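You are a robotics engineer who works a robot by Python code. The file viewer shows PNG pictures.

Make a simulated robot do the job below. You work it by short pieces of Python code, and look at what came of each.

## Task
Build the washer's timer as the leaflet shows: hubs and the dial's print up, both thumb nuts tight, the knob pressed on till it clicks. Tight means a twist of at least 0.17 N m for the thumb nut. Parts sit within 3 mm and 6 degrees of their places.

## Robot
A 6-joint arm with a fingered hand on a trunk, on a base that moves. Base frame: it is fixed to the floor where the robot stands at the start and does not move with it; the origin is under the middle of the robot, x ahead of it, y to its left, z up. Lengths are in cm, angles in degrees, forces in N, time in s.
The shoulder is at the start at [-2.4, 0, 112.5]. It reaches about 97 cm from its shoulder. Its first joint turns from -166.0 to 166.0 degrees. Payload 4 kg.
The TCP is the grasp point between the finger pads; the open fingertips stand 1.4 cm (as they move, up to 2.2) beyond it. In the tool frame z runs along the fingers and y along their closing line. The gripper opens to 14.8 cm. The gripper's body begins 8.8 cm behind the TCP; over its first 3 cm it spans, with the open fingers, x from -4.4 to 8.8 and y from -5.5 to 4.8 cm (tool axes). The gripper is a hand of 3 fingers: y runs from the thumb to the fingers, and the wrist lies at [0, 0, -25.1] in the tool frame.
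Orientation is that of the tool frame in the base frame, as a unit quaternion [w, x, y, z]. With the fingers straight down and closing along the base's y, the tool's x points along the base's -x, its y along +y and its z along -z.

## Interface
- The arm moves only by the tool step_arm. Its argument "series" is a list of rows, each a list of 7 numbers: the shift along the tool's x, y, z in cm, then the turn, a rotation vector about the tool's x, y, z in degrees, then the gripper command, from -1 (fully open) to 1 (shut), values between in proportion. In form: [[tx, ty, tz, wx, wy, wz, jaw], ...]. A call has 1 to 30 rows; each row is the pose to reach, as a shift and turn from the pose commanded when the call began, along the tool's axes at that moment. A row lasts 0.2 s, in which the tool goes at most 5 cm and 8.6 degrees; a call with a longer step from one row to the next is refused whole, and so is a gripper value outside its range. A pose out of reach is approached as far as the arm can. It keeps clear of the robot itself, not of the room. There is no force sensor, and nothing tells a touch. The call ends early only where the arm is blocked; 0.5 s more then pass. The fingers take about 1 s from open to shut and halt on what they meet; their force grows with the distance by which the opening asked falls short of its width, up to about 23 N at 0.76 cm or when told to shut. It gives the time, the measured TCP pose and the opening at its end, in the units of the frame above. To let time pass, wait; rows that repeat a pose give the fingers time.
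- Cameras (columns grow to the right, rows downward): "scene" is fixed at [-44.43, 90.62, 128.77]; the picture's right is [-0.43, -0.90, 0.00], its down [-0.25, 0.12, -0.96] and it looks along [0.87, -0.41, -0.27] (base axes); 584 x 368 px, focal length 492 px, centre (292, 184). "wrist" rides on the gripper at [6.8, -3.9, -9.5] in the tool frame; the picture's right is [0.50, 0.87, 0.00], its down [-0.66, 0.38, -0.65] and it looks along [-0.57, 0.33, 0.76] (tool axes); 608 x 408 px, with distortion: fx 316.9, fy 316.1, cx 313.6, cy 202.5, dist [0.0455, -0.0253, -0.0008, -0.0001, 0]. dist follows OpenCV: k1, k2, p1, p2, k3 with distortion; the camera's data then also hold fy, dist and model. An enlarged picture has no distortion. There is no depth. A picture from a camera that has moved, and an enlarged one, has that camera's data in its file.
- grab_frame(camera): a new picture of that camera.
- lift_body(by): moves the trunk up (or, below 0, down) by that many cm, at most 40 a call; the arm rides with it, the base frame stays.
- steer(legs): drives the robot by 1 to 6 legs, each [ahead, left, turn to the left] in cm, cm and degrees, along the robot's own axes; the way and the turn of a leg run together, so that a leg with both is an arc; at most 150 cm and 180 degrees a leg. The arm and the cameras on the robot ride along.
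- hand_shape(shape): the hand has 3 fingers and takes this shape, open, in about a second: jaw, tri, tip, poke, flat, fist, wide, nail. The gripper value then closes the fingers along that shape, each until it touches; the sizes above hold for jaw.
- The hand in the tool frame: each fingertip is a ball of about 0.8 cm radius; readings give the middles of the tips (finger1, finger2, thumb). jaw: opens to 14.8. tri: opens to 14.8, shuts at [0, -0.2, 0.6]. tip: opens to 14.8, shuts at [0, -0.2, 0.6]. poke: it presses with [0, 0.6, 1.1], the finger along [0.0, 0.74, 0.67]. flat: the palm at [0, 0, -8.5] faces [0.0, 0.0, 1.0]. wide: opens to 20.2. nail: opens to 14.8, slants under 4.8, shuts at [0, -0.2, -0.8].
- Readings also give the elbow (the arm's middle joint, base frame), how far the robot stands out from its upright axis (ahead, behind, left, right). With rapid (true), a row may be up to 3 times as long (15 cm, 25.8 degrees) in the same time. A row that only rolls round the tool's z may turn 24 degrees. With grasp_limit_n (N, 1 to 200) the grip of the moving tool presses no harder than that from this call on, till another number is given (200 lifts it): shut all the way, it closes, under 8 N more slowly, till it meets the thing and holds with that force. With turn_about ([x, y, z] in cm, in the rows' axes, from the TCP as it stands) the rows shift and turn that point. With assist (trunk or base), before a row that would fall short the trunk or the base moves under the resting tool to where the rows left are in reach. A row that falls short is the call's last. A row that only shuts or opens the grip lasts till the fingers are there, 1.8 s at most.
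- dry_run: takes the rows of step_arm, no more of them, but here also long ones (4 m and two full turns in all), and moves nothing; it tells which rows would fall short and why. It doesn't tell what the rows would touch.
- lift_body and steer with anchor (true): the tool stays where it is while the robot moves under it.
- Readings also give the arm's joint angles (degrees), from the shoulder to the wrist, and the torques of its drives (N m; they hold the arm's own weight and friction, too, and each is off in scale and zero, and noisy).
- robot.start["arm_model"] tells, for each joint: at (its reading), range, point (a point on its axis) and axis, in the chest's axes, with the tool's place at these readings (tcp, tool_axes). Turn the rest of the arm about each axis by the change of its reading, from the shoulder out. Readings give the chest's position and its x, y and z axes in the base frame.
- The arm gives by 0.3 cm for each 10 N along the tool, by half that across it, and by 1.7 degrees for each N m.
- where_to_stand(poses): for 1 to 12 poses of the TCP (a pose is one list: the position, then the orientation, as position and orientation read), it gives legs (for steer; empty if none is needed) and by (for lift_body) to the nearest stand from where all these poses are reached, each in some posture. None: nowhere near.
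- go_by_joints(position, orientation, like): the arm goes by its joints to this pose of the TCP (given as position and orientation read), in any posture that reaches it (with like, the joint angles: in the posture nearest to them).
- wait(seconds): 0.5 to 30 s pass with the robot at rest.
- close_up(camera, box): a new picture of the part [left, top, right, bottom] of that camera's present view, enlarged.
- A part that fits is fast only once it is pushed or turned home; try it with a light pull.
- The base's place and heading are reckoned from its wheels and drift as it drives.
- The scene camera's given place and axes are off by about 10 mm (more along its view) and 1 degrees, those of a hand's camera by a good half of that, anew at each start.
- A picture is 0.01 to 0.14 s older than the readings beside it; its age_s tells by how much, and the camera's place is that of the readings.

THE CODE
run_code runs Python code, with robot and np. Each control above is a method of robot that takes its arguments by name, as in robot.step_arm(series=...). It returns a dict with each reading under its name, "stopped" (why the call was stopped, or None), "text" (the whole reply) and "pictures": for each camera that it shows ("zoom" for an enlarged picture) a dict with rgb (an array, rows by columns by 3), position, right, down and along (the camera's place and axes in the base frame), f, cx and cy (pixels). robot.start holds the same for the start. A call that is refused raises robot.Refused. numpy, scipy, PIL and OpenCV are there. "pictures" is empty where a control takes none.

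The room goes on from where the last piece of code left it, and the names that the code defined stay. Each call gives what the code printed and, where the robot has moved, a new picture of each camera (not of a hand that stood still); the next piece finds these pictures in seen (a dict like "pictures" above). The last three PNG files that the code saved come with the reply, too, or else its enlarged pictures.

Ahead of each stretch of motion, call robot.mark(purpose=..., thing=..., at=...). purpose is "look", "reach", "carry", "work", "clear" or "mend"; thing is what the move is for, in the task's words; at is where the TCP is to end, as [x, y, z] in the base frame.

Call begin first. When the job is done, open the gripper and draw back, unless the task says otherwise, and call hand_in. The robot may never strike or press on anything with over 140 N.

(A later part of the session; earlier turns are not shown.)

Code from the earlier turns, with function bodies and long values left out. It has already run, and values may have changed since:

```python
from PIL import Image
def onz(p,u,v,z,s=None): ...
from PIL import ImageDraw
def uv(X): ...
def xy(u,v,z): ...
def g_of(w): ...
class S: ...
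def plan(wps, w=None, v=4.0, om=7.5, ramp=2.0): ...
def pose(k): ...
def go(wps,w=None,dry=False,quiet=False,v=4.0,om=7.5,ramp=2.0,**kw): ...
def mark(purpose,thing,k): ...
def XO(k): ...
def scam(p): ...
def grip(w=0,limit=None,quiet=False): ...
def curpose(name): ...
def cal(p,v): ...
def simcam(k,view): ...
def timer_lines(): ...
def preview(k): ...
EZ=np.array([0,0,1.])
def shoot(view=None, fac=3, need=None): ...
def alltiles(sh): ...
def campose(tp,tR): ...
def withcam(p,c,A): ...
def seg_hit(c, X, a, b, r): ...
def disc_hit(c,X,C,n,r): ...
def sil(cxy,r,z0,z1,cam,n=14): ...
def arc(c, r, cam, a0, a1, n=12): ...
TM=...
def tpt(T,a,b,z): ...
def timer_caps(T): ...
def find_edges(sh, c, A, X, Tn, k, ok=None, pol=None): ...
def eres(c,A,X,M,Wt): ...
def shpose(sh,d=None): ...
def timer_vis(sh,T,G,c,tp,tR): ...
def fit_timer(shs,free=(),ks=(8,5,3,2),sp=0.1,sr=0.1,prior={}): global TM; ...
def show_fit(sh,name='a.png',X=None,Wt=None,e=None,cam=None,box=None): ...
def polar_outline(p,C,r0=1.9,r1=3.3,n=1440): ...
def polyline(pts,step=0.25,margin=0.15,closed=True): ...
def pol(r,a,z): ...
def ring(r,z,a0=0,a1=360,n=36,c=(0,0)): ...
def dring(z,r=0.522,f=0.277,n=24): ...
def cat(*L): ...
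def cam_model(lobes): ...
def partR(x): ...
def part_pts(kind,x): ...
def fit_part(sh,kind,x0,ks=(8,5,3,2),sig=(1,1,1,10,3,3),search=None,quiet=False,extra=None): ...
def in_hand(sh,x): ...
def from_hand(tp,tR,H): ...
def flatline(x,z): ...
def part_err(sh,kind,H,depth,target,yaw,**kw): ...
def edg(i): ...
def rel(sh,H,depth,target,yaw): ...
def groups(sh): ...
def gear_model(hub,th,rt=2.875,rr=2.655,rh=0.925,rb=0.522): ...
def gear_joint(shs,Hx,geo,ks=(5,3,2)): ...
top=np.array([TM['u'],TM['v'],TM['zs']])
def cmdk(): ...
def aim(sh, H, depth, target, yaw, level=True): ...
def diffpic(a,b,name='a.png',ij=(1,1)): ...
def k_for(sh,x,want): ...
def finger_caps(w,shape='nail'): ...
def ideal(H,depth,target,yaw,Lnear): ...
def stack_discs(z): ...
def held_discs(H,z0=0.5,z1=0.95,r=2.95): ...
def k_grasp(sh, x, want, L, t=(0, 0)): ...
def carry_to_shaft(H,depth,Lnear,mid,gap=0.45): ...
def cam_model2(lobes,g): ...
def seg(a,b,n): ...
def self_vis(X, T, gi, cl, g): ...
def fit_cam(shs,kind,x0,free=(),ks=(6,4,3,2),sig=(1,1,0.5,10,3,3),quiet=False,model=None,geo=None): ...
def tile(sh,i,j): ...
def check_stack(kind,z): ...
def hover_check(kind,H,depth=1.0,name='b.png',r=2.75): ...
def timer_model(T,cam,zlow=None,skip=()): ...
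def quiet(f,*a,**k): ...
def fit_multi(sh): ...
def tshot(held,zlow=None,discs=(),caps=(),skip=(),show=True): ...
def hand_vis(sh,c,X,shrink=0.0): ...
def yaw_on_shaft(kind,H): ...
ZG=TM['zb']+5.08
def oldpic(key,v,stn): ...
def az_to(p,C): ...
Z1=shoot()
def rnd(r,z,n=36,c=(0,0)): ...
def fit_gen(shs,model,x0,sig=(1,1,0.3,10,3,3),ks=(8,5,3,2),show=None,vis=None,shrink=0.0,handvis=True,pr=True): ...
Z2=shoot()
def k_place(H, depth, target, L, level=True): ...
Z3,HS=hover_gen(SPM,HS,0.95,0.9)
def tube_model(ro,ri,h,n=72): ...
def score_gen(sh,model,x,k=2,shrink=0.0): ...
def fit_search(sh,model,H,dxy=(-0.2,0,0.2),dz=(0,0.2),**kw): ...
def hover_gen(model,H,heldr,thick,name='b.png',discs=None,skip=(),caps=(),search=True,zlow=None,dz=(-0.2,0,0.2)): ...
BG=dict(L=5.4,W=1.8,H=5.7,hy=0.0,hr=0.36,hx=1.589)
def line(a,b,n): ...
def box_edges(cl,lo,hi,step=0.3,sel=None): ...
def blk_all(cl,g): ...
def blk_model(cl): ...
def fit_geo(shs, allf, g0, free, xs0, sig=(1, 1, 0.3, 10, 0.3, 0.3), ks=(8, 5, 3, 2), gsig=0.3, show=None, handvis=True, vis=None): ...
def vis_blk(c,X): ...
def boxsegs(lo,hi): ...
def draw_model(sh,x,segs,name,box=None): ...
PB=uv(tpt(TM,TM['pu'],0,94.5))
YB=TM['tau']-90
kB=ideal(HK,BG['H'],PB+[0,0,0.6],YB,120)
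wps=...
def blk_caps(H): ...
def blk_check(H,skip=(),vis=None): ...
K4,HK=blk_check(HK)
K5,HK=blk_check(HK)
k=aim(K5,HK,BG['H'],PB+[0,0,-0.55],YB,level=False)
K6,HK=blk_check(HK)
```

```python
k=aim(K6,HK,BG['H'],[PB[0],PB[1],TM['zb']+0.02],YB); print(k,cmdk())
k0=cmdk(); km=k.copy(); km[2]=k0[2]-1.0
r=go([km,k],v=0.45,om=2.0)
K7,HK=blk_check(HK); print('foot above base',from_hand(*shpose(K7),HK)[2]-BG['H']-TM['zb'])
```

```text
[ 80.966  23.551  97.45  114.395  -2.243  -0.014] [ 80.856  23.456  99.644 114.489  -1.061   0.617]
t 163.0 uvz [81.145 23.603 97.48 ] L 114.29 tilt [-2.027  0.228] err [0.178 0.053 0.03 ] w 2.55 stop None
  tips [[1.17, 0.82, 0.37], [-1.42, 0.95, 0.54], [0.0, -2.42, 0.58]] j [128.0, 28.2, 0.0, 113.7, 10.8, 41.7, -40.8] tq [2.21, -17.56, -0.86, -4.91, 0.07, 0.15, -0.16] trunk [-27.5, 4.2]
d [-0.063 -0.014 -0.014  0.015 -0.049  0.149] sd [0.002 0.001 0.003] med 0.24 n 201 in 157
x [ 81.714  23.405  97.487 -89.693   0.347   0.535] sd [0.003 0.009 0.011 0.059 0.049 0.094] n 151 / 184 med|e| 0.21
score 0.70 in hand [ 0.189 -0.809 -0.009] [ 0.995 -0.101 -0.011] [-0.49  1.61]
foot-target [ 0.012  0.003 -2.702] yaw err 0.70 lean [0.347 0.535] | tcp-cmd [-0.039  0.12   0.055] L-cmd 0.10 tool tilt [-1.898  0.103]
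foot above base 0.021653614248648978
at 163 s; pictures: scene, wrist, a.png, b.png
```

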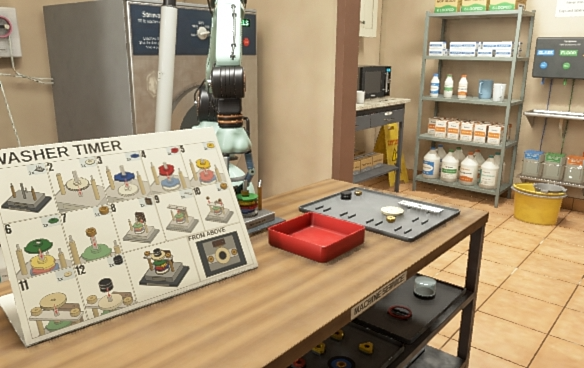

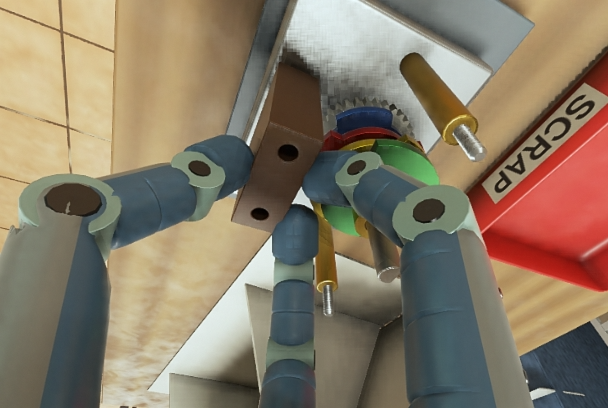

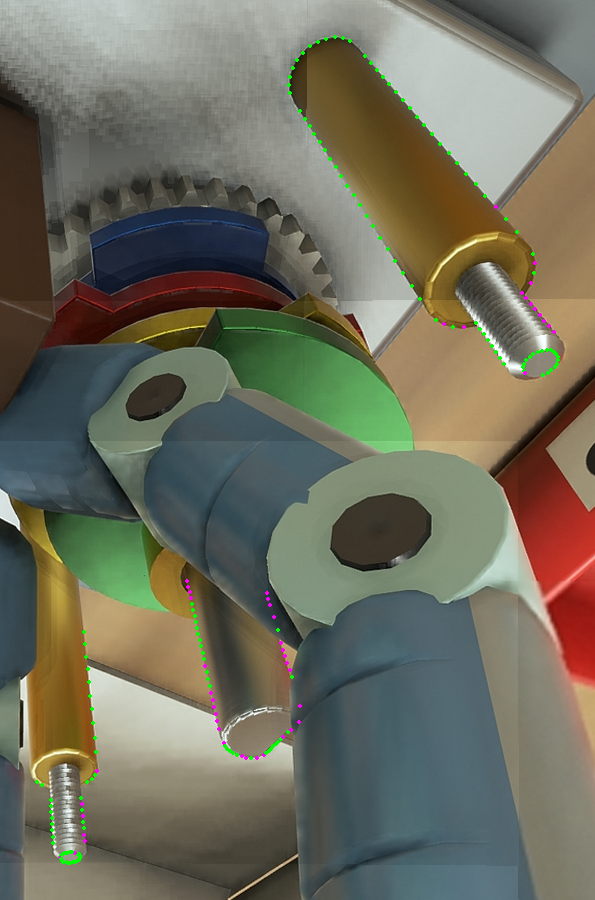

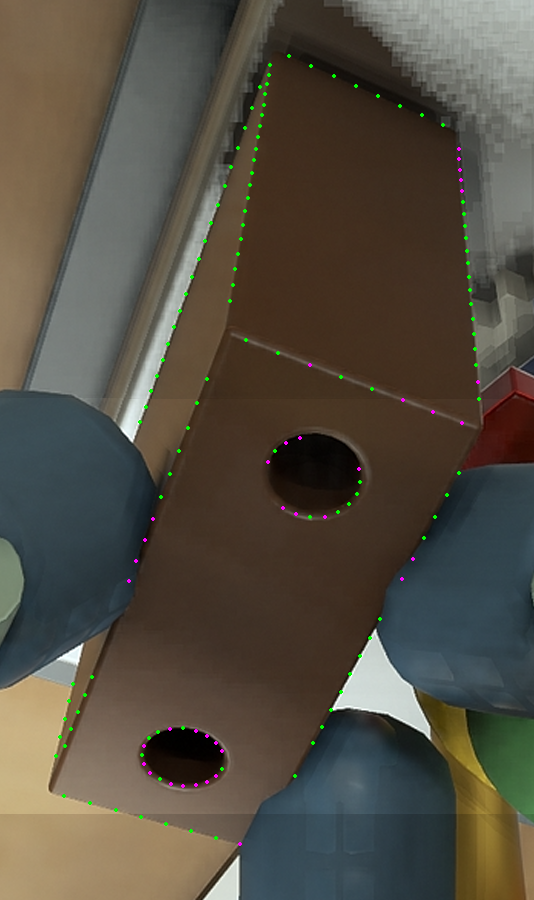

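```python
k0=cmdk()
mark('clear','contact block',[k0[0],k0[1],102,k0[3],0,0])
r=grip(3.7)
r=go([[k0[0],k0[1],99.2,k0[3],k0[4],k0[5]]],v=1.2) if False else None
kh=[51.63,-18.07,93.4,209.3,0,0]
wps=[[k0[0],k0[1],99.6,k0[3],k0[4],k0[5]],[k0[0],k0[1]-0.2,102.3,k0[3]+1,-1,0],[77,17,104,132,0,0],[62,-5,101,180,0,0],[53,-16.5,96.5,206,0,0],kh]
out=plan(wps,6.4); print(np.round(out[1],2)); print([np.round(uv(p_[0]),1) for p_ in out[0]][:6], g_of(3.7), g_of(6.4))
K8=tshot([],ZG+0.9,stack_discs(ZG),blk_caps(HK))
x8=fit_gen(K8,blk_model,from_hand(*shpose(K7),HK),sig=(1,1,0.5,10,5,5),ks=(10,6,4,3,2),show='b.png')
```

```text
t 164.3 uvz [81.148 23.613 97.49 ] L 114.29 tilt [-2.027  0.228] err [0.182 0.062 0.04 ] w 3.7 stop None
  tips [[2.12, 1.31, 0.51], [-2.17, 1.35, 0.47], [0.04, -2.67, 0.65]] j [128.0, 28.2, 0.0, 113.7, 10.8, 41.7, -40.8] tq [1.85, -17.09, -0.96, -5.1, 0.09, 0.05, -0.12] trunk [-27.5, 4.2]
[0.49 0.47 0.43 0.4  0.36 0.33 0.29 0.26 0.22 0.19 0.15 0.14 0.14 0.14 0.14 0.14 0.14]
[array([101.7,  43.7,  81. ]), array([101.7,  43.7,  81. ]), array([100.1,  43. ,  79.8]), array([97.7, 41.9, 77.9]), array([95.1, 40.7, 75.9]), array([92.3, 39.5, 73.7])] 0.5 0.1351351351351351
d [-0.066 -0.012 -0.012  0.056 -0.092  0.109] sd [0.003 0.002 0.003] med 0.26 n 211 in 160
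x [ 81.658  23.407  97.492 -90.826  -0.124   0.184] sd [0.003 0.007 0.01  0.054 0.046 0.072] n 169 / 184 med|e| 0.21
at 164 s; pictures: scene, wrist, a.png, b.png
```

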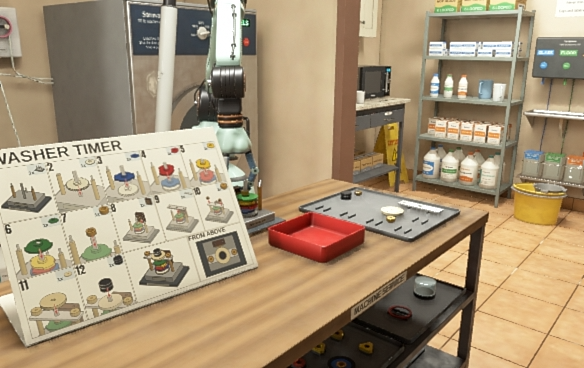

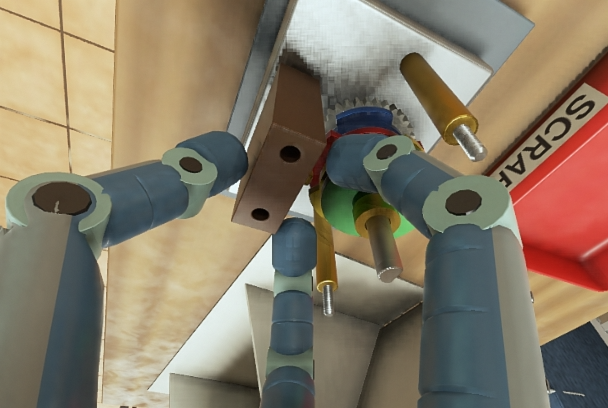

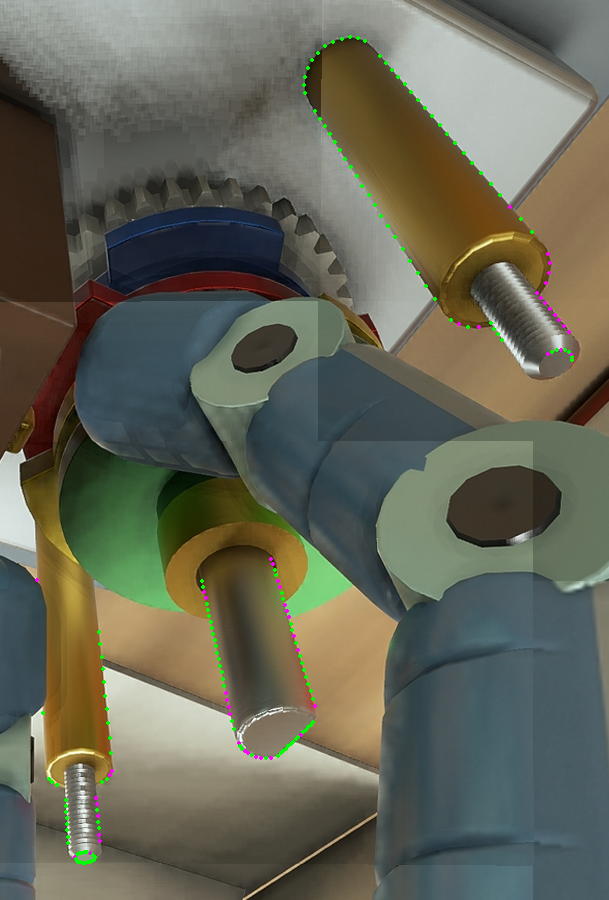

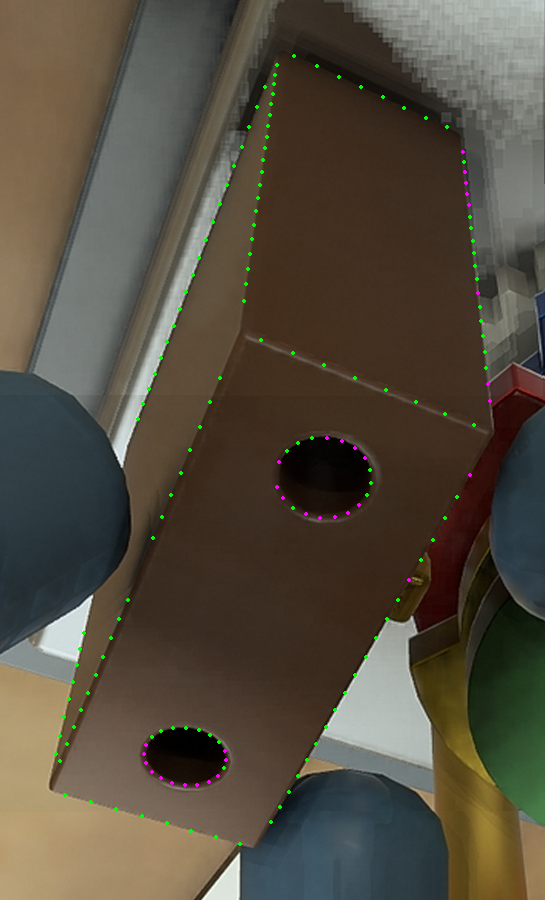

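```python
mark('reach','bridge plate',kh)
r=go(wps,w=6.4)
P1=shoot(); alltiles(P1)
PG=dict(L=11.7,W=2.85,T=0.35,r0=0.57,r1=0.32,d=4.76)
def plate_all(cl,g):
    X,T,v,cre=box_edges(cl,[-g['L']/2,-g['W']/2,-g['T']],[g['L']/2,g['W']/2,0],step=(40,12,2))
    Xs=[X];Ts=[T];vs=[v]
    for cx,rr,n in[(0,g['r0'],32),(g['d'],g['r1'],20),(-g['d'],g['r1'],20)]:
        a,b=rnd(rr,0,n,(cx,0)); Xs.append(a);Ts.append(b);vs.append(np.full(n,True))
        a,b=rnd(rr,-g['T'],n,(cx,0)); Y=a+(cl-a)*g['T']/(cl[2]+g['T']); Xs.append(a);Ts.append(b);vs.append(np.linalg.norm(Y[:,:2]-[cx,0],axis=1)<rr-0.04)
    return np.vstack(Xs),np.vstack(Ts),np.concatenate(vs)
def plate_model(cl):
    X,T,v=plate_all(cl,PG); return X[v],T[v]
xp,gg=fit_geo([P1],plate_all,PG,['L','W','T','r0','r1'],[[51.63,-17.35,89.77,-0.7,0,0]],sig=(1,1,0.3,5,0.3,0.3),ks=(14,10,6,4,3,2),show=['a.png'])
```

```text
t 168.2 uvz [ 51.667 -18.144  93.51 ] L 209.10 tilt [-0.022 -0.113] err [ 0.037 -0.074  0.11 ] w 6.3 stop None
  tips [[3.39, 2.02, 0.66], [-3.44, 2.01, 0.55], [-0.04, -4.01, 0.62]] j [77.9, 57.8, 0.0, 53.1, 8.1, 67.8, -80.3] tq [3.0, -27.24, -0.72, -6.41, -0.02, 0.11, -0.19] trunk [-27.5, 4.2]
[[ 51.563 -17.429  89.678  -0.936   0.669  -0.042]]
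{'L': (np.float64(11.791), np.float64(0.02)), 'W': (np.float64(2.968), np.float64(0.008)), 'T': (np.float64(0.507), np.float64(0.015)), 'r0': (np.float64(0.578), np.float64(0.005)), 'r1': (np.float64(0.316), np.float64(0.004))}
at 168 s; pictures: scene, wrist, a.png
```

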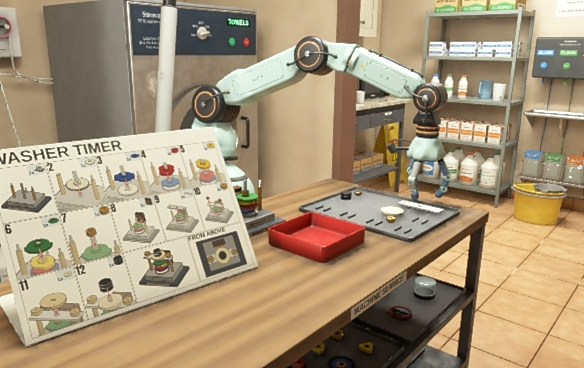

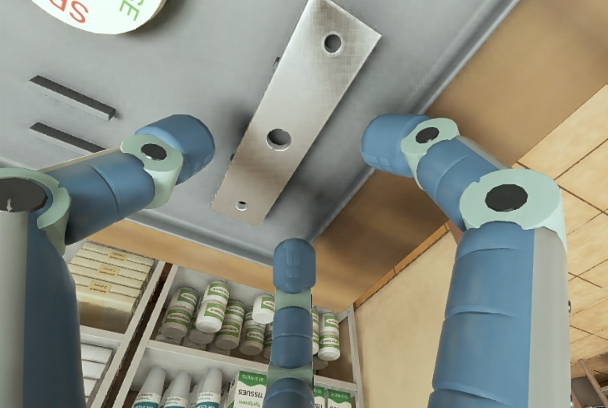

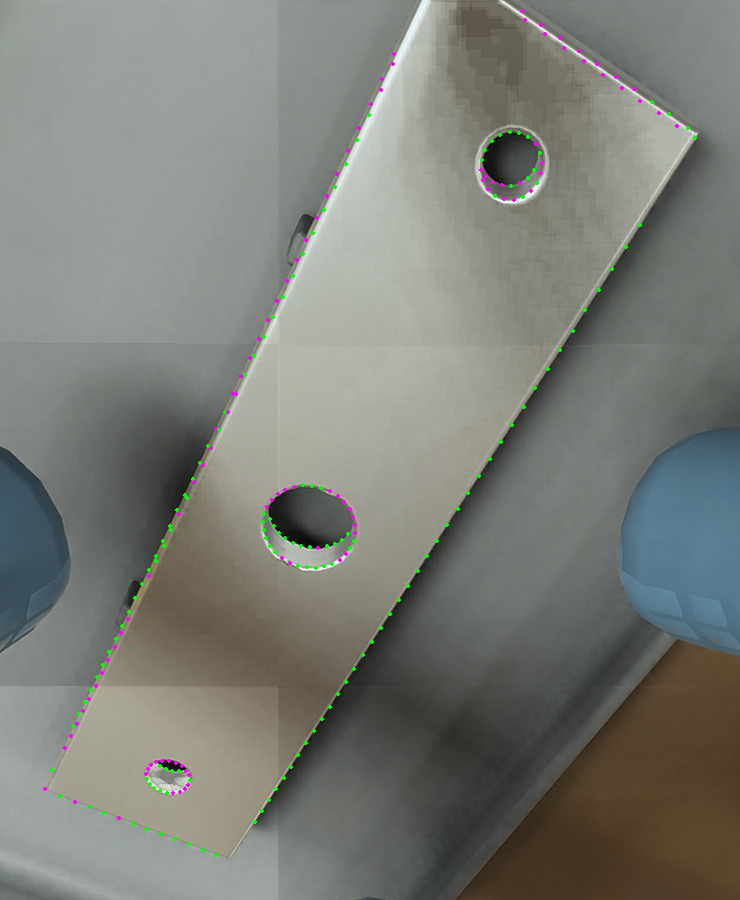

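```python
PG.update(L=11.79,W=2.97,T=0.5,r0=0.578,r1=0.316)
xp=fit_gen(P1,plate_model,xp[0],sig=(1,1,0.3,5,0.3,0.3),ks=(3,2))
c,A=campose(*shpose(P1)); cam=withcam(P1['view'],c,A)
for px in [(275.5,61),(273.5,67),(232,157)]:
    for z in(xp[2]-0.5,xp[2]-1.17):
        X=onz(cam,px[0],px[1],z); print(px,round(z,2),np.round(partR(xp).inv().apply(X-xy(*xp[:3])),2))
sg=[]
for s in(-1,1): sg+=boxsegs([s*2.95-0.15,-1.6,-1.17],[s*2.95+0.15,1.6,-0.5])
draw_model(P1,xp,sg,'a.png')
xz=fit_gen(Z1,plate_model,xp,sig=(0.3,0.3,0.1,1,0.3,0.3),ks=(6,4,3,2)); draw_model(Z1,xz,sg+boxsegs([-5.9,-1.485,-0.5],[5.9,1.485,0]),'b.png')
xz=fit_gen(Z2,plate_model,xp,sig=(0.3,0.3,0.1,1,0.3,0.3),ks=(6,4,3,2)); draw_model(Z2,xz,sg+boxsegs([-5.9,-1.485,-0.5],[5.9,1.485,0]),'c.png')
```

```text
x [ 51.565 -17.428  89.685  -0.902   0.625  -0.29 ] sd [0.006 0.003 0.013 0.041 0.112 0.364] n 249 / 258 med|e| 0.42
(275.5, 61) 89.18 [ 2.97  1.61 -0.48]
(275.5, 61) 88.51 [ 2.76  1.57 -1.15]
(273.5, 67) 89.18 [ 2.71  1.58 -0.48]
(273.5, 67) 88.51 [ 2.5   1.54 -1.15]
(232, 157) 89.18 [-2.35  1.54 -0.53]
(232, 157) 88.51 [-2.81  1.5  -1.21]
x [ 51.54  -17.428  89.689  -0.92    0.628  -0.288] sd [0.147 0.3   0.09  0.992 0.297 0.299] n 3 / 248 med|e| 0.06
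x [ 51.193 -17.117  89.391   0.095   2.221   0.779] sd [0.069 0.059 0.067 0.372 0.384 0.598] n 47 / 243 med|e| 0.48
at 168 s; pictures: a.png, b.png, c.png
```

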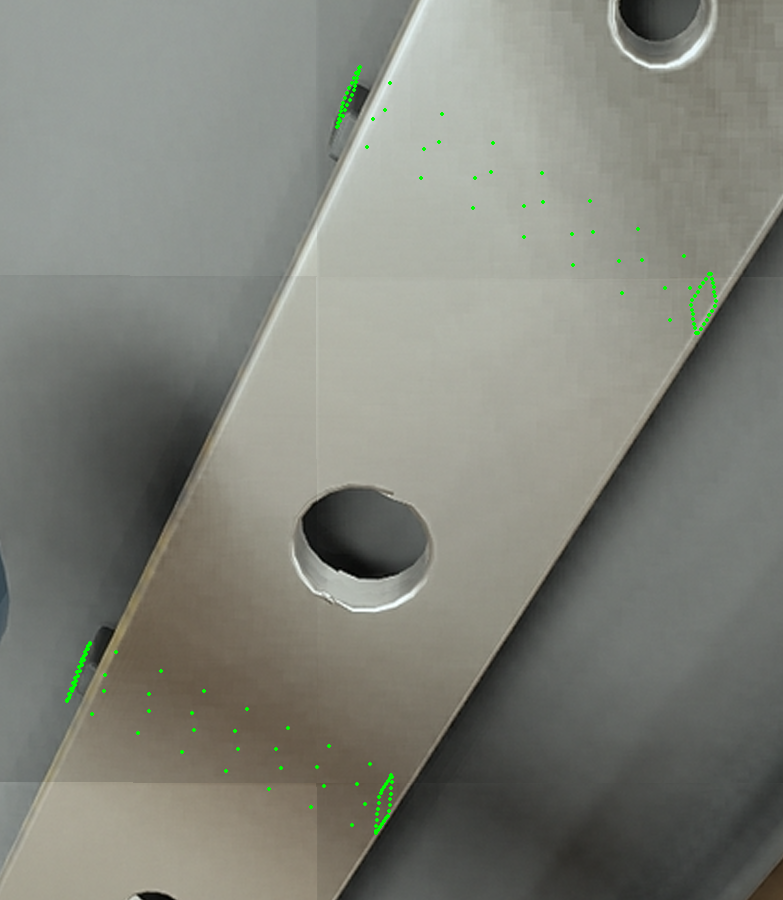

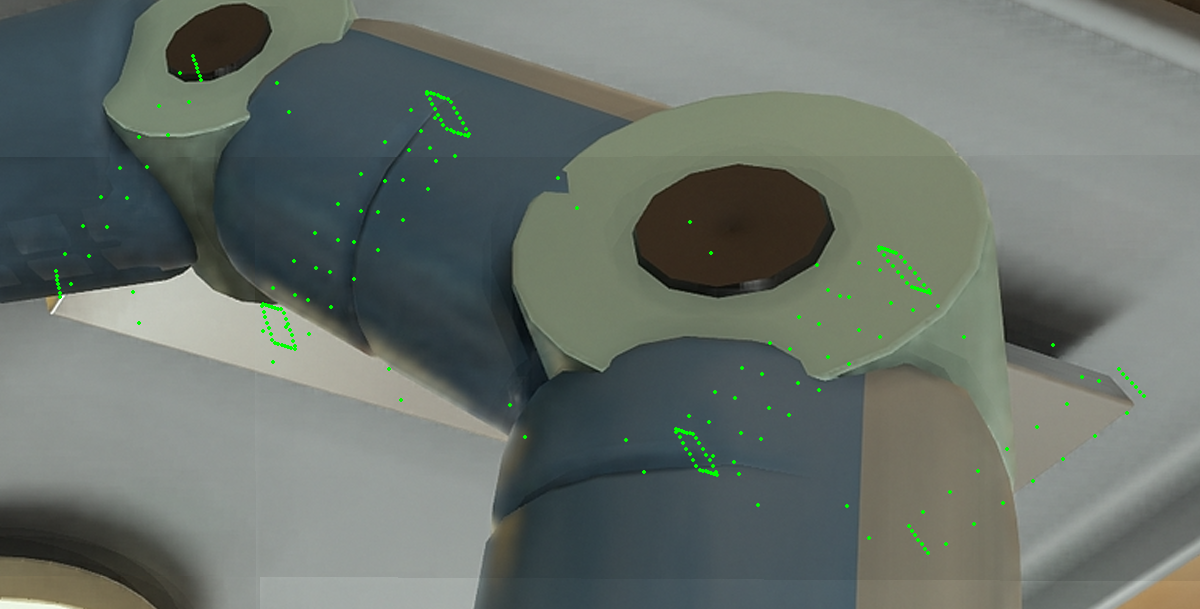

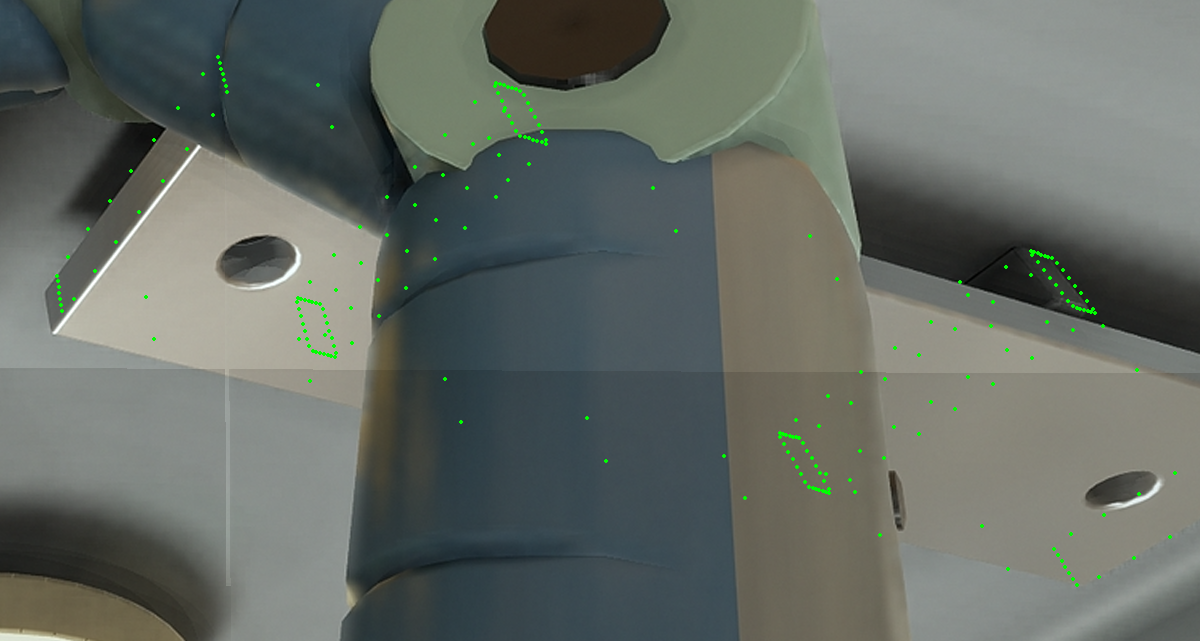

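```python
Lg=270+xp[3]-60
kg=k_grasp(P1,xp,[-0.7,-0.78,0.24],Lg); print(kg,cmdk())
mark('reach','bridge plate',kg)
r=go([kg],v=1.0)
P2=shoot(); alltiles(P2)
x2=fit_gen(P2,plate_model,xp,sig=(1,1,0.3,5,0.5,0.5),ks=(8,6,4,3,2),show='a.png'); H=in_hand(P2,x2); print(H[0],H[1].apply([1,0,0]),np.degrees(H[1].apply(EZ)[:2]))
```

```text
[ 52.301 -18.077  89.782 209.098   0.      0.   ] [ 51.63 -18.07  93.4  209.3    0.     0.  ]
t 169.6 uvz [ 52.447 -18.12   89.84 ] L 209.21 tilt [-0.021 -0.113] err [ 0.145 -0.042  0.058] w 6.31 stop None
  tips [[3.39, 2.02, 0.66], [-3.44, 2.01, 0.55], [-0.04, -4.01, 0.62]] j [77.5, 58.8, 0.0, 57.2, 8.5, 62.7, -80.7] tq [2.73, -25.57, -0.68, -5.66, 0.17, 0.06, -0.12] trunk [-27.5, 4.2]
x [ 51.523 -17.472  89.665  -0.761   0.377  -1.109] sd [0.006 0.003 0.01  0.041 0.093 0.301] n 236 / 253 med|e| 0.51
[-0.758 -0.662  0.171] [ 1.    -0.001  0.01 ] [0.553 1.236]
at 170 s; pictures: scene, wrist, a.png
```

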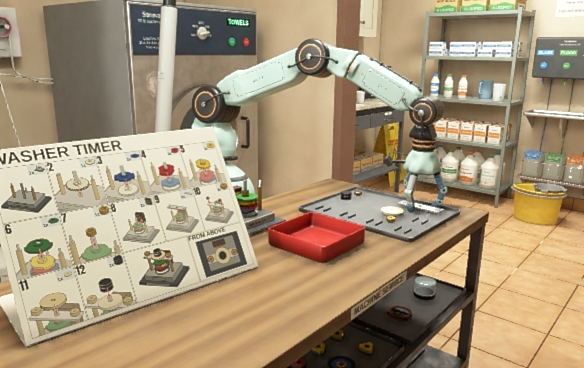

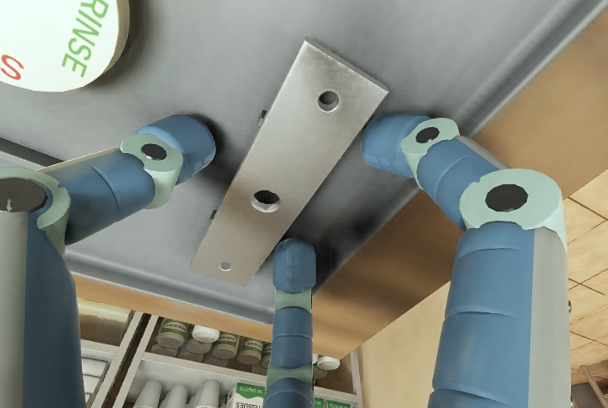

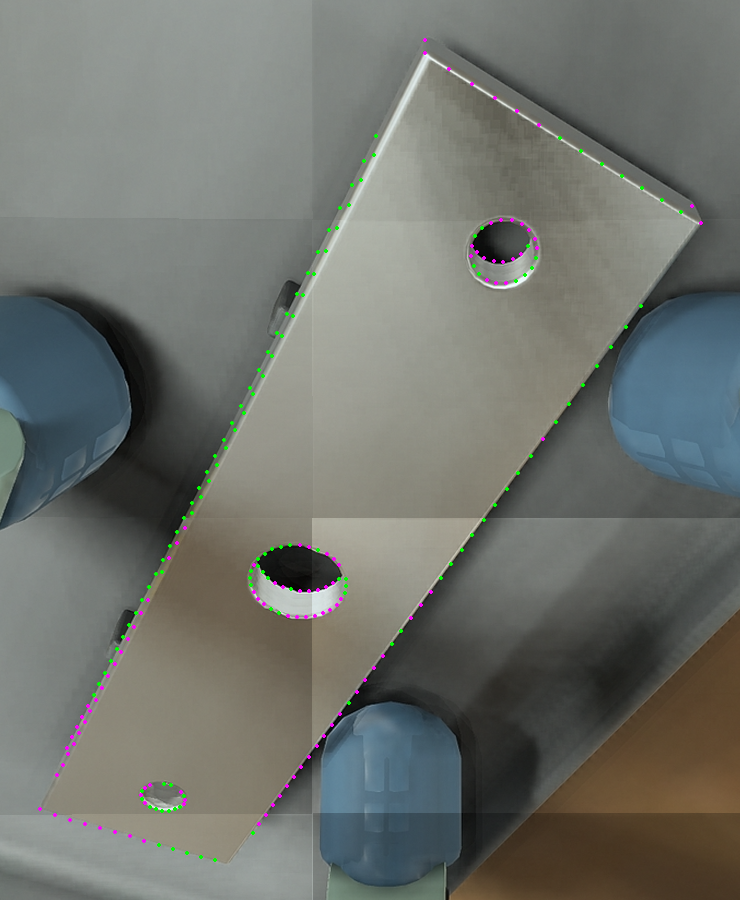

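```python
r=grip(3.8,limit=10)
P3=shoot(); alltiles(P3)
x3=fit_gen(P3,plate_model,x2,sig=(1,1,0.3,5,1,1),ks=(10,6,4,3,2))
xs_,gg=fit_geo([P1,P2,P3],plate_all,PG,['L','W','T','r0','r1'],[xp,x2,x3],sig=(1,1,0.3,5,0.3,0.3),ks=(4,3,2),show=[None,None,'a.png'])
HP=in_hand(P3,xs_[2]); print(HP[0],HP[1].apply([1,0,0]),np.degrees(HP[1].apply(EZ)[:2]))
```

```text
t 170.7 uvz [ 52.448 -18.174  89.82 ] L 209.10 tilt [ 0.091 -0.134] err [ 0.146 -0.096  0.038] w 3.86 stop None
  tips [[1.61, 1.39, 0.28], [-1.52, 1.31, 0.28], [0.03, -2.7, 0.47]] j [77.5, 58.8, 0.0, 57.2, 8.5, 62.7, -80.7] tq [3.96, -26.74, -1.0, -5.69, -0.09, 0.17, -0.14] trunk [-27.5, 4.2]
x [ 51.503 -17.443  89.805  -2.274  -0.414   1.859] sd [0.006 0.003 0.011 0.038 0.094 0.291] n 213 / 253 med|e| 0.56
[[ 51.57  -17.424  89.707  -0.955   0.365   0.521]
 [ 51.536 -17.459  89.709  -0.625  -0.148  -0.786]
 [ 51.491 -17.446  89.801  -2.052  -0.569   1.843]]
{'L': (np.float64(11.825), np.float64(0.01)), 'W': (np.float64(2.942), np.float64(0.005)), 'T': (np.float64(0.516), np.float64(0.007)), 'r0': (np.float64(0.581), np.float64(0.003)), 'r1': (np.float64(0.323), np.float64(0.002))}
[-0.792 -0.738  0.014] [ 1.     0.021 -0.008] [-0.426 -1.7  ]
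at 171 s; pictures: scene, wrist, a.png
```

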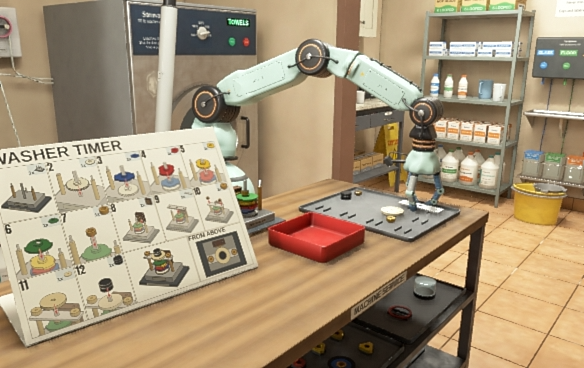

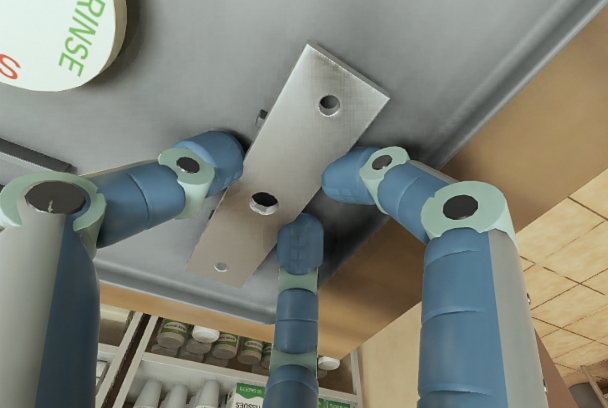

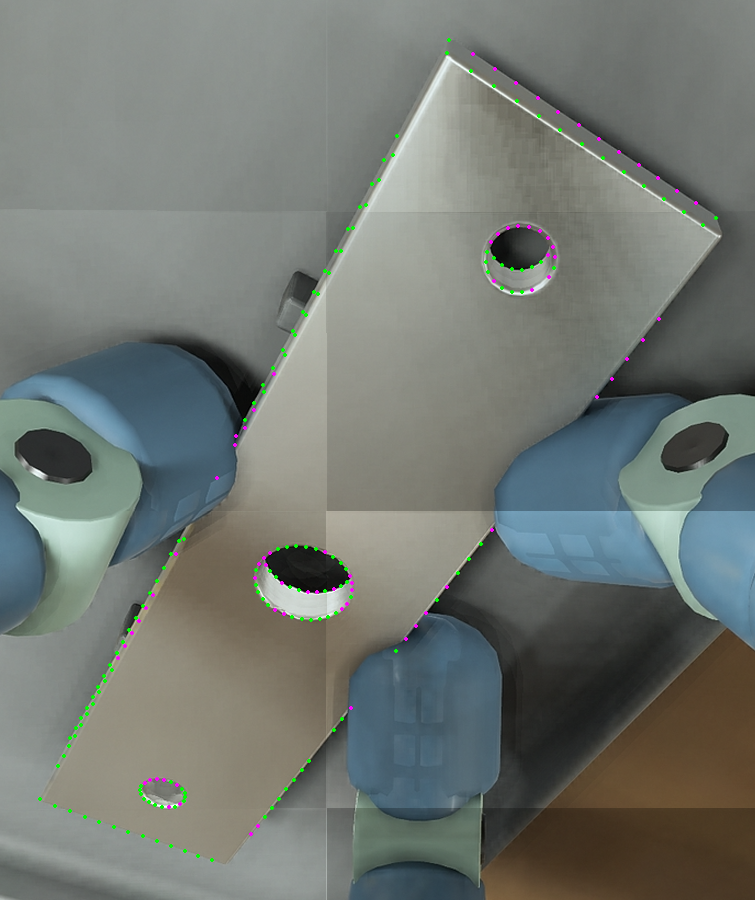

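```python
PG.update(L=11.82,W=2.945,T=0.51,r0=0.58,r1=0.322)
k0=cmdk()
mark('carry','bridge plate',[top[0]-0.74,top[1]-0.8,101.3,120,0,0])
r=go([[k0[0],k0[1],k0[2]+3,k0[3],0,0]],v=1.2)
P4=shoot(); alltiles(P4)
x4=fit_gen(P4,plate_model,from_hand(*shpose(P4),HP),sig=(1,1,0.5,5,3,3),ks=(10,6,4,3,2),show='a.png')
HP=in_hand(P4,x4); print(HP[0],HP[1].apply([1,0,0]),np.degrees(HP[1].apply(EZ)[:2]))
```

```text
t 172.2 uvz [ 52.528 -17.99   92.78 ] L 209.10 tilt [ 0.091 -0.134] err [ 0.226  0.087 -0.002] w 3.97 stop None
  tips [[2.08, 1.17, 0.58], [-2.11, 1.28, 0.5], [0.04, -2.86, 0.59]] j [77.8, 56.4, 0.0, 57.0, 8.3, 65.4, -80.6] tq [3.65, -26.49, -0.82, -6.77, 0.08, 0.12, -0.07] trunk [-27.5, 4.2]
x [ 51.57  -17.283  92.679  -1.399  -0.328   0.035] sd [0.008 0.003 0.014 0.042 0.127 0.386] n 199 / 253 med|e| 0.66
[-0.805 -0.789  0.213] [ 1.     0.009 -0.002] [-0.097  0.023]
at 172 s; pictures: scene, wrist, a.png
```

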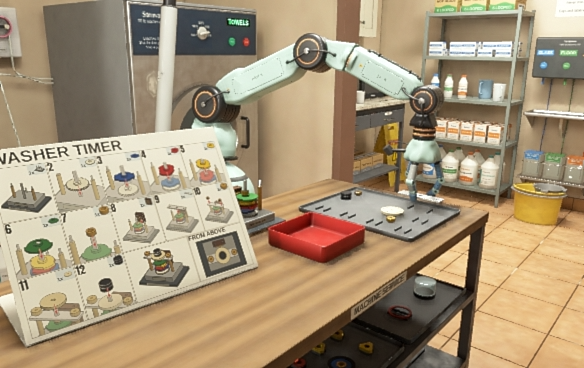

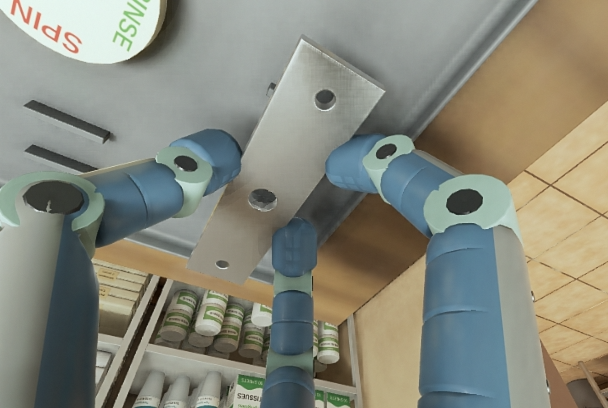

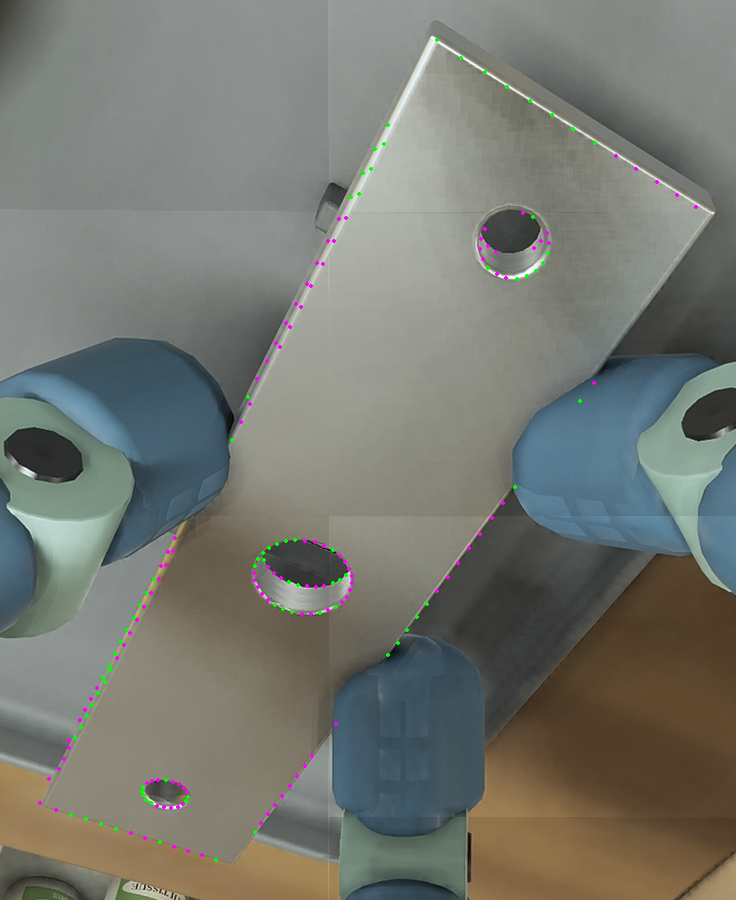

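```python
def gridpic(sh,box,name,sc=3):
    im=Image.fromarray(sh['view']['rgb']).crop(box).resize(((box[2]-box[0])*sc,(box[3]-box[1])*sc),Image.BICUBIC); d=ImageDraw.Draw(im)
    for x in range((box[0]+19)//20*20,box[2],20): d.line([((x-box[0]+.5)*sc,0),((x-box[0]+.5)*sc,6)],fill='red'); d.text(((x-box[0])*sc,7),str(x),fill='red')
    for y in range((box[1]+19)//20*20,box[3],20): d.line([(0,(y-box[1]+.5)*sc),(6,(y-box[1]+.5)*sc)],fill='red'); d.text((8,(y-box[1])*sc-4),str(y),fill='red')
    im.save(name)
gridpic(Z3,(80,190,440,408),'a.png'); gridpic(K4,(100,190,460,408),'b.png')
r=robot.close_up(camera='scene',box=[0,110,380,350]); Image.fromarray(r['pictures']['zoom']['rgb']).resize((1168,736),Image.BICUBIC).save('c.png'); EZP=r['pictures']['zoom']
for n in['T1','T2','T3','T7','B3']:
    sh=globals()[n]; print(n,np.round(uv(campose(*shpose(sh))[0]),1))
```

```text
T1 [ 67.5   1.2 113.6]
T2 [ 72.1  17.1 118.1]
T3 [ 71.9  17.1 111. ]
T7 [ 72.   17.3 112.1]
B3 [ 80.2  16.5 111.3]
at 172 s; pictures: a.png, b.png, c.png
```

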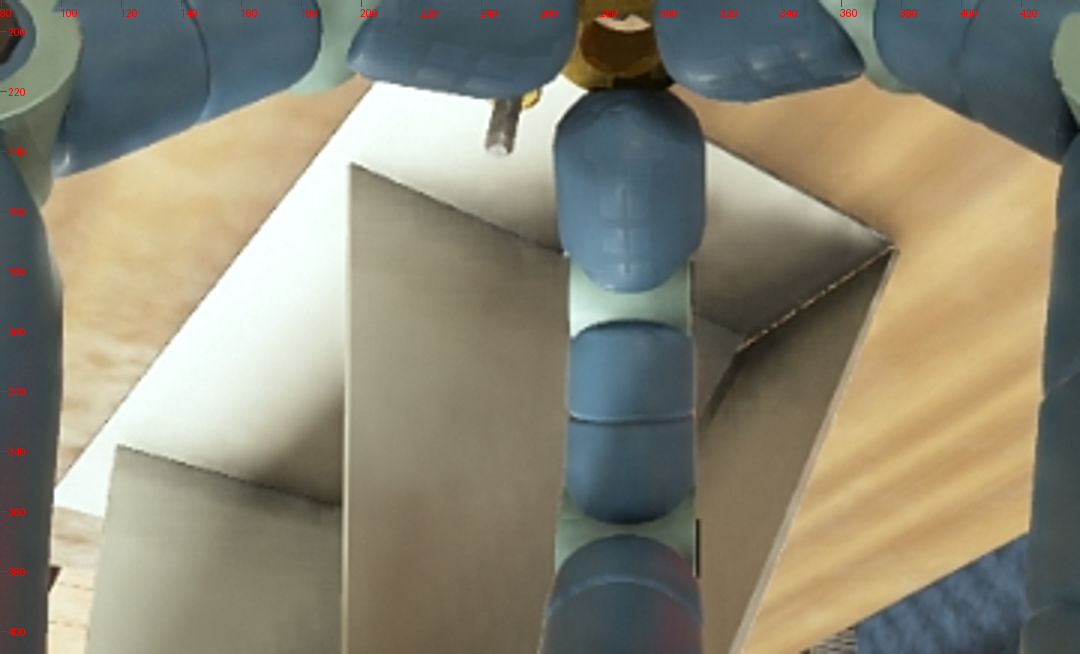

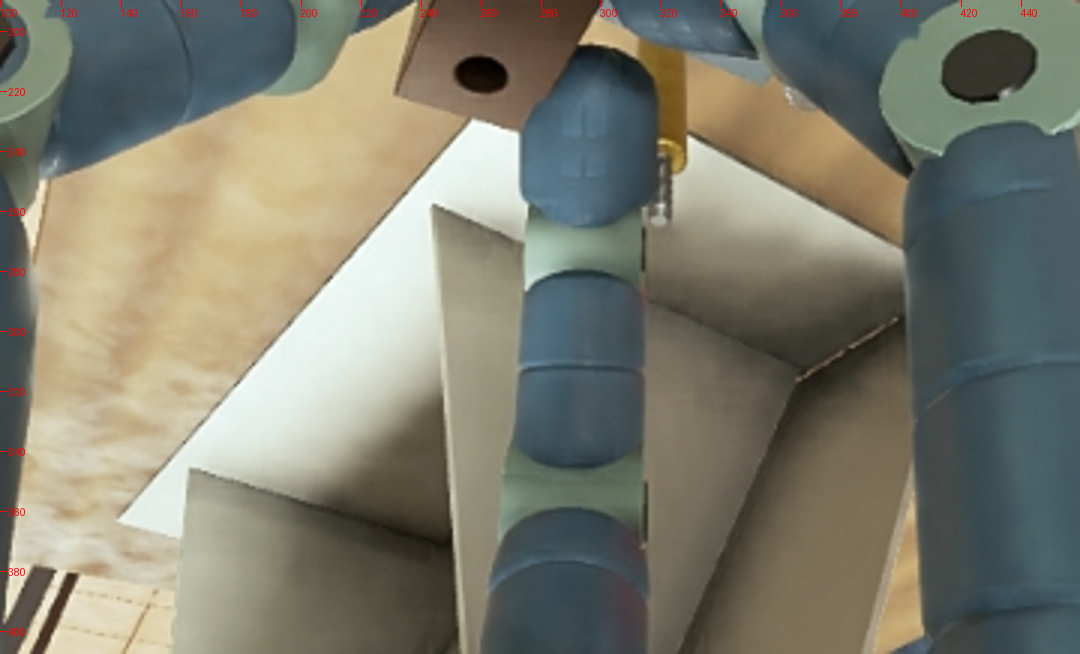

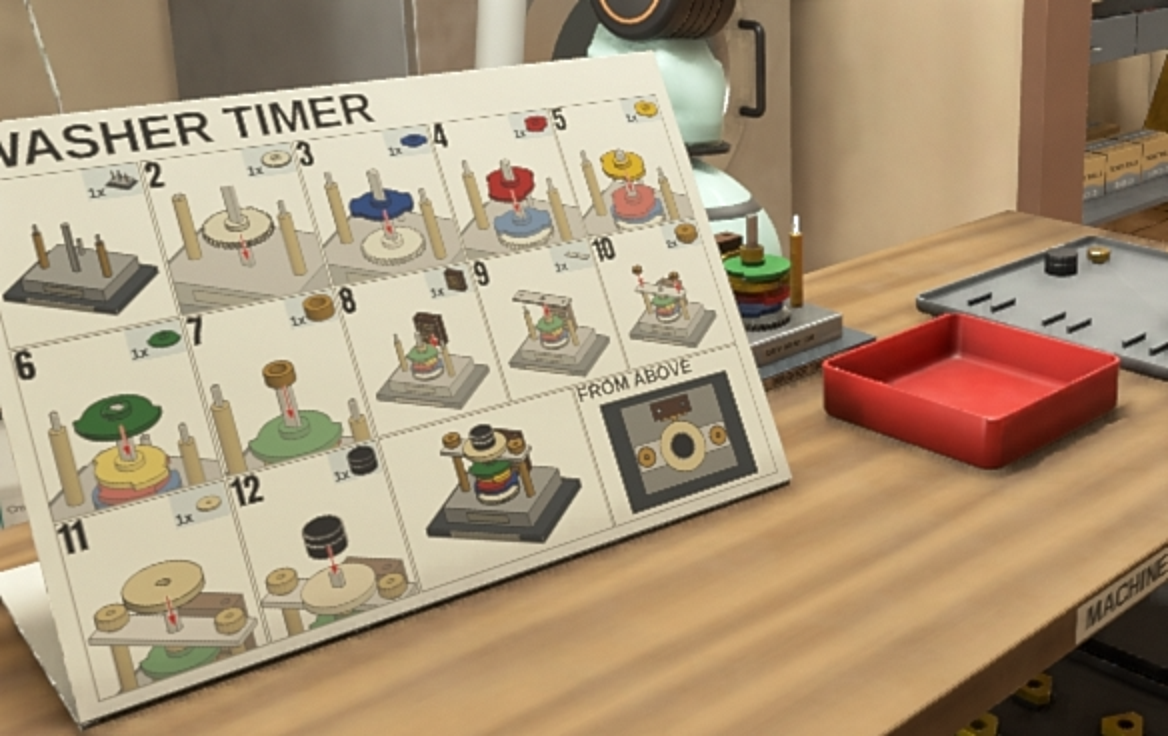

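```python
def camof(sh): return withcam(sh['view'],*campose(*shpose(sh)))
cz,ck=camof(Z3),camof(K4)
def rayw(cam,px):
    o=np.array(cam['position']); X=onz(cam,px[0],px[1],88.0); d=X-o; 
    return o,d/np.linalg.norm(d)
for nm,cam,px in[('foot front',cz,(375,271)),('rib1',cz,(195.5,243.5)),('rib1',ck,(243.5,257.5)),('rib2',cz,(118.5,337.5)),('rib2',ck,(162.5,345)),('back far',ck,(139,362.5)),('rib1 front',ck,(364,316)),('rib1 front',cz,(323,305))]:
    print(nm,np.round(uv(onz(cam,px[0],px[1],88.4)),2))
def line3(c1,p1,q1,c2,p2,q2):
    o1,a=rayw(c1,p1); _,b=rayw(c1,q1); n1=np.cross(a,b); o2,a=rayw(c2,p2); _,b=rayw(c2,q2); n2=np.cross(a,b)
    out=[]
    for z in(88.4,95,100,105,110):
        X=np.linalg.solve(np.array([n1,n2,EZ]),[n1@o1,n2@o2,z]); out.append(uv(X))
    return np.round(out,1)
print('rib1 edge\n',line3(cz,(195.5,243.5),(194.5,400),ck,(243.5,257.5),(252.5,400)))
print('panel edge\n',line3(cz,(376,272),(327,400),ck,(402,349),(390.5,400)))
sc_=scam(EZP); h_,w_=EZP['rgb'].shape[:2]; f_=w_/1168
print('panel edge (scene+wrist)\n',line3(cz,(376,272),(327,400),sc_,(790*f_,482*f_),(722*f_,270*f_)) if True else '')
o=np.array(sc_['position']); X=onz(sc_,655*f_,52*f_,109); print(uv(X),uv(onz(sc_,655*f_,52*f_,110.5)),uv(onz(sc_,655*f_,52*f_,107.5)))
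```

```text
foot front [59.65 37.69 88.4 ]
rib1 [78.35 43.19 88.4 ]
rib1 [78.29 43.22 88.4 ]
rib2 [81.83 67.82 88.4 ]
rib2 [81.86 67.84 88.4 ]
back far [83.94 75.76 88.4 ]
rib1 front [60.78 46.44 88.4 ]
rib1 front [61.09 46.55 88.4 ]
rib1 edge
 [[ 78.4  42.8  88.4]
 [ 76.3  43.8  95. ]
 [ 74.7  44.5 100. ]
 [ 73.   45.2 105. ]
 [ 71.4  45.9 110. ]]
panel edge
 [[ 59.5  37.7  88.4]
 [ 63.2  36.9  95. ]
 [ 66.   36.3 100. ]
 [ 68.8  35.6 105. ]
 [ 71.6  35.  110. ]]
panel edge (scene+wrist)
 [[ 59.9  36.6  88.4]
 [ 63.5  36.2  95. ]
 [ 66.2  35.9 100. ]
 [ 68.8  35.6 105. ]
 [ 71.5  35.3 110. ]]
[100.796  11.601 109.   ] [ 93.337  18.017 110.5  ] [108.255   5.186 107.5  ]
at 172 s; pictures: none, as the robot has not moved
```

```python
YP=TM['tau']-90
kP=ideal(HP,PG['T'],[top[0],top[1],top[2]+0.5],YP,120); print(kP)
k0=cmdk()
wps=[[54,-15.5,97,204,0,0],[63,-2,101.8,175,0,0],[73.5,16,103.3,130,0,0],[kP[0]-0.1,kP[1]-0.5,102.7,kP[3]+0.5,kP[4],kP[5]],kP]
out=plan(wps,v=3.5)[0]
corn=np.array([[sx*5.9,y,-0.51] for sx in np.linspace(-1,1,13) for y in(-1.5,0,1.5)])
for p_ in out:
    tp,tR=pose(p_); Q=np.array([uv(q) for q in tp+tR.apply(HP[0]+HP[1].apply(corn))])
    print(np.round(p_[:4],1),'low %.1f vmax %.1f dshaft %.1f'%(Q[:,2].min(),Q[:,1].max(),np.hypot(Q[:,0]-top[0],Q[:,1]-top[1]).min()))
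```

```text
[ 76.308  22.573 101.535 120.147  -0.023   0.097]
[ 52.5 -17.7  93.5 208.4] low 92.8 vmax -15.2 dshaft 43.6
[ 53.3 -16.6  95.7 206.2] low 95.0 vmax -13.8 dshaft 42.3
[ 54.8 -14.3  97.8 201.6] low 97.1 vmax -11.0 dshaft 40.0
[ 56.6 -11.7  99.2 196.1] low 98.5 vmax -7.8 dshaft 37.3
[ 58.4  -8.9 100.2 190.3] low 99.5 vmax -4.5 dshaft 34.5
[ 60.3  -6.1 101.  184.3] low 100.3 vmax -1.1 dshaft 31.6
[ 62.2  -3.3 101.6 177.9] low 100.9 vmax 2.3 dshaft 28.2
[ 64.   -0.4 102.  171.1] low 101.3 vmax 5.7 dshaft 24.4
[ 65.8   2.5 102.4 163.7] low 101.7 vmax 9.0 dshaft 20.3
[ 67.5   5.2 102.7 156.2] low 102.0 vmax 12.0 dshaft 16.3
[ 69.1   8.  103.  148.8] low 102.2 vmax 14.9 dshaft 12.4
[ 70.8  10.8 103.2 141.4] low 102.4 vmax 17.9 dshaft 8.6
[ 72.4  13.9 103.3 134.3] low 102.5 vmax 20.9 dshaft 4.8
[ 74.   17.  103.3 128.3] low 102.6 vmax 23.9 dshaft 1.7
[ 75.5  20.1 103.1 123.3] low 102.4 vmax 26.9 dshaft 0.7
[ 76.3  22.3 102.4 120.4] low 101.6 vmax 29.0 dshaft 0.3
[ 76.3  22.6 101.5 120.1] low 100.8 vmax 29.3 dshaft 0.0
at 172 s; pictures: none, as the robot has not moved
```

```python
r=go(wps,v=3.5)
def plate_caps(H):
    out=[]
    for yy in(-1.05,-0.35,0.35,1.05):
        out.append((S.p+S.R.apply(H[0]+H[1].apply([-5.6,yy,-0.25])),S.p+S.R.apply(H[0]+H[1].apply([5.6,yy,-0.25])),0.62))
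    return out
BLKC=[(tpt(TM,TM['pu'],dv,92.5),tpt(TM,TM['pu'],dv,96.6),1.3) for dv in(-1.6,-0.55,0.55,1.6)]
def plate_check(H,zt,skip=('pinL','pinR')):
    sh=tshot([],ZG+0.9,stack_discs(ZG),plate_caps(H)+BLKC,skip)
    sig=(1,1,0.5,10,3,3)
    x=fit_gen(sh,plate_model,from_hand(*shpose(sh),H),sig=sig,ks=(10,6,4,3,2),show='b.png'); H2=in_hand(sh,x)
    print('score %.2f'%score_gen(sh,plate_model,x)[0],'in hand',np.round(H2[0],3),np.round(H2[1].apply([1,0,0]),3),np.round(np.degrees(H2[1].apply(EZ)[:2]),2))
    rel(sh,H2,PG['T'],[top[0],top[1],zt],YP)
    return sh,H2
P5,HP=plate_check(HP,top[2])
```

```text
t 176.1 uvz [ 76.422  22.522 101.64 ] L 120.11 tilt [-0.065  0.094] err [ 0.113 -0.051  0.105] w 4.01 stop None
  tips [[2.08, 1.17, 0.58], [-2.11, 1.24, 0.51], [0.04, -2.86, 0.59]] j [123.6, 28.8, 0.0, 103.4, 7.9, 52.3, -39.0] tq [1.48, -18.88, -0.93, -5.53, 0.03, 0.04, -0.05] trunk [-27.5, 4.2]
d [-0.073  0.02  -0.002 -0.009  0.01  -0.002] sd [0.021 0.013 0.097] med 0.16 n 28 in 26
x [ 77.096  23.359 101.419 -90.262  -3.032   0.945] sd [0.003 0.007 0.012 0.046 0.401 0.117] n 219 / 253 med|e| 0.55
score 0.50 in hand [-0.784 -0.812  0.168] [ 1.     0.007 -0.017] [-0.99  2.91]
foot-target [ 0.028 -0.03   0.597] yaw err 0.11 lean [-3.032  0.945] | tcp-cmd [-0.022 -0.001  0.049] L-cmd -0.00 tool tilt [0.113 0.038]
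at 176 s; pictures: scene, wrist, a.png, b.png
```

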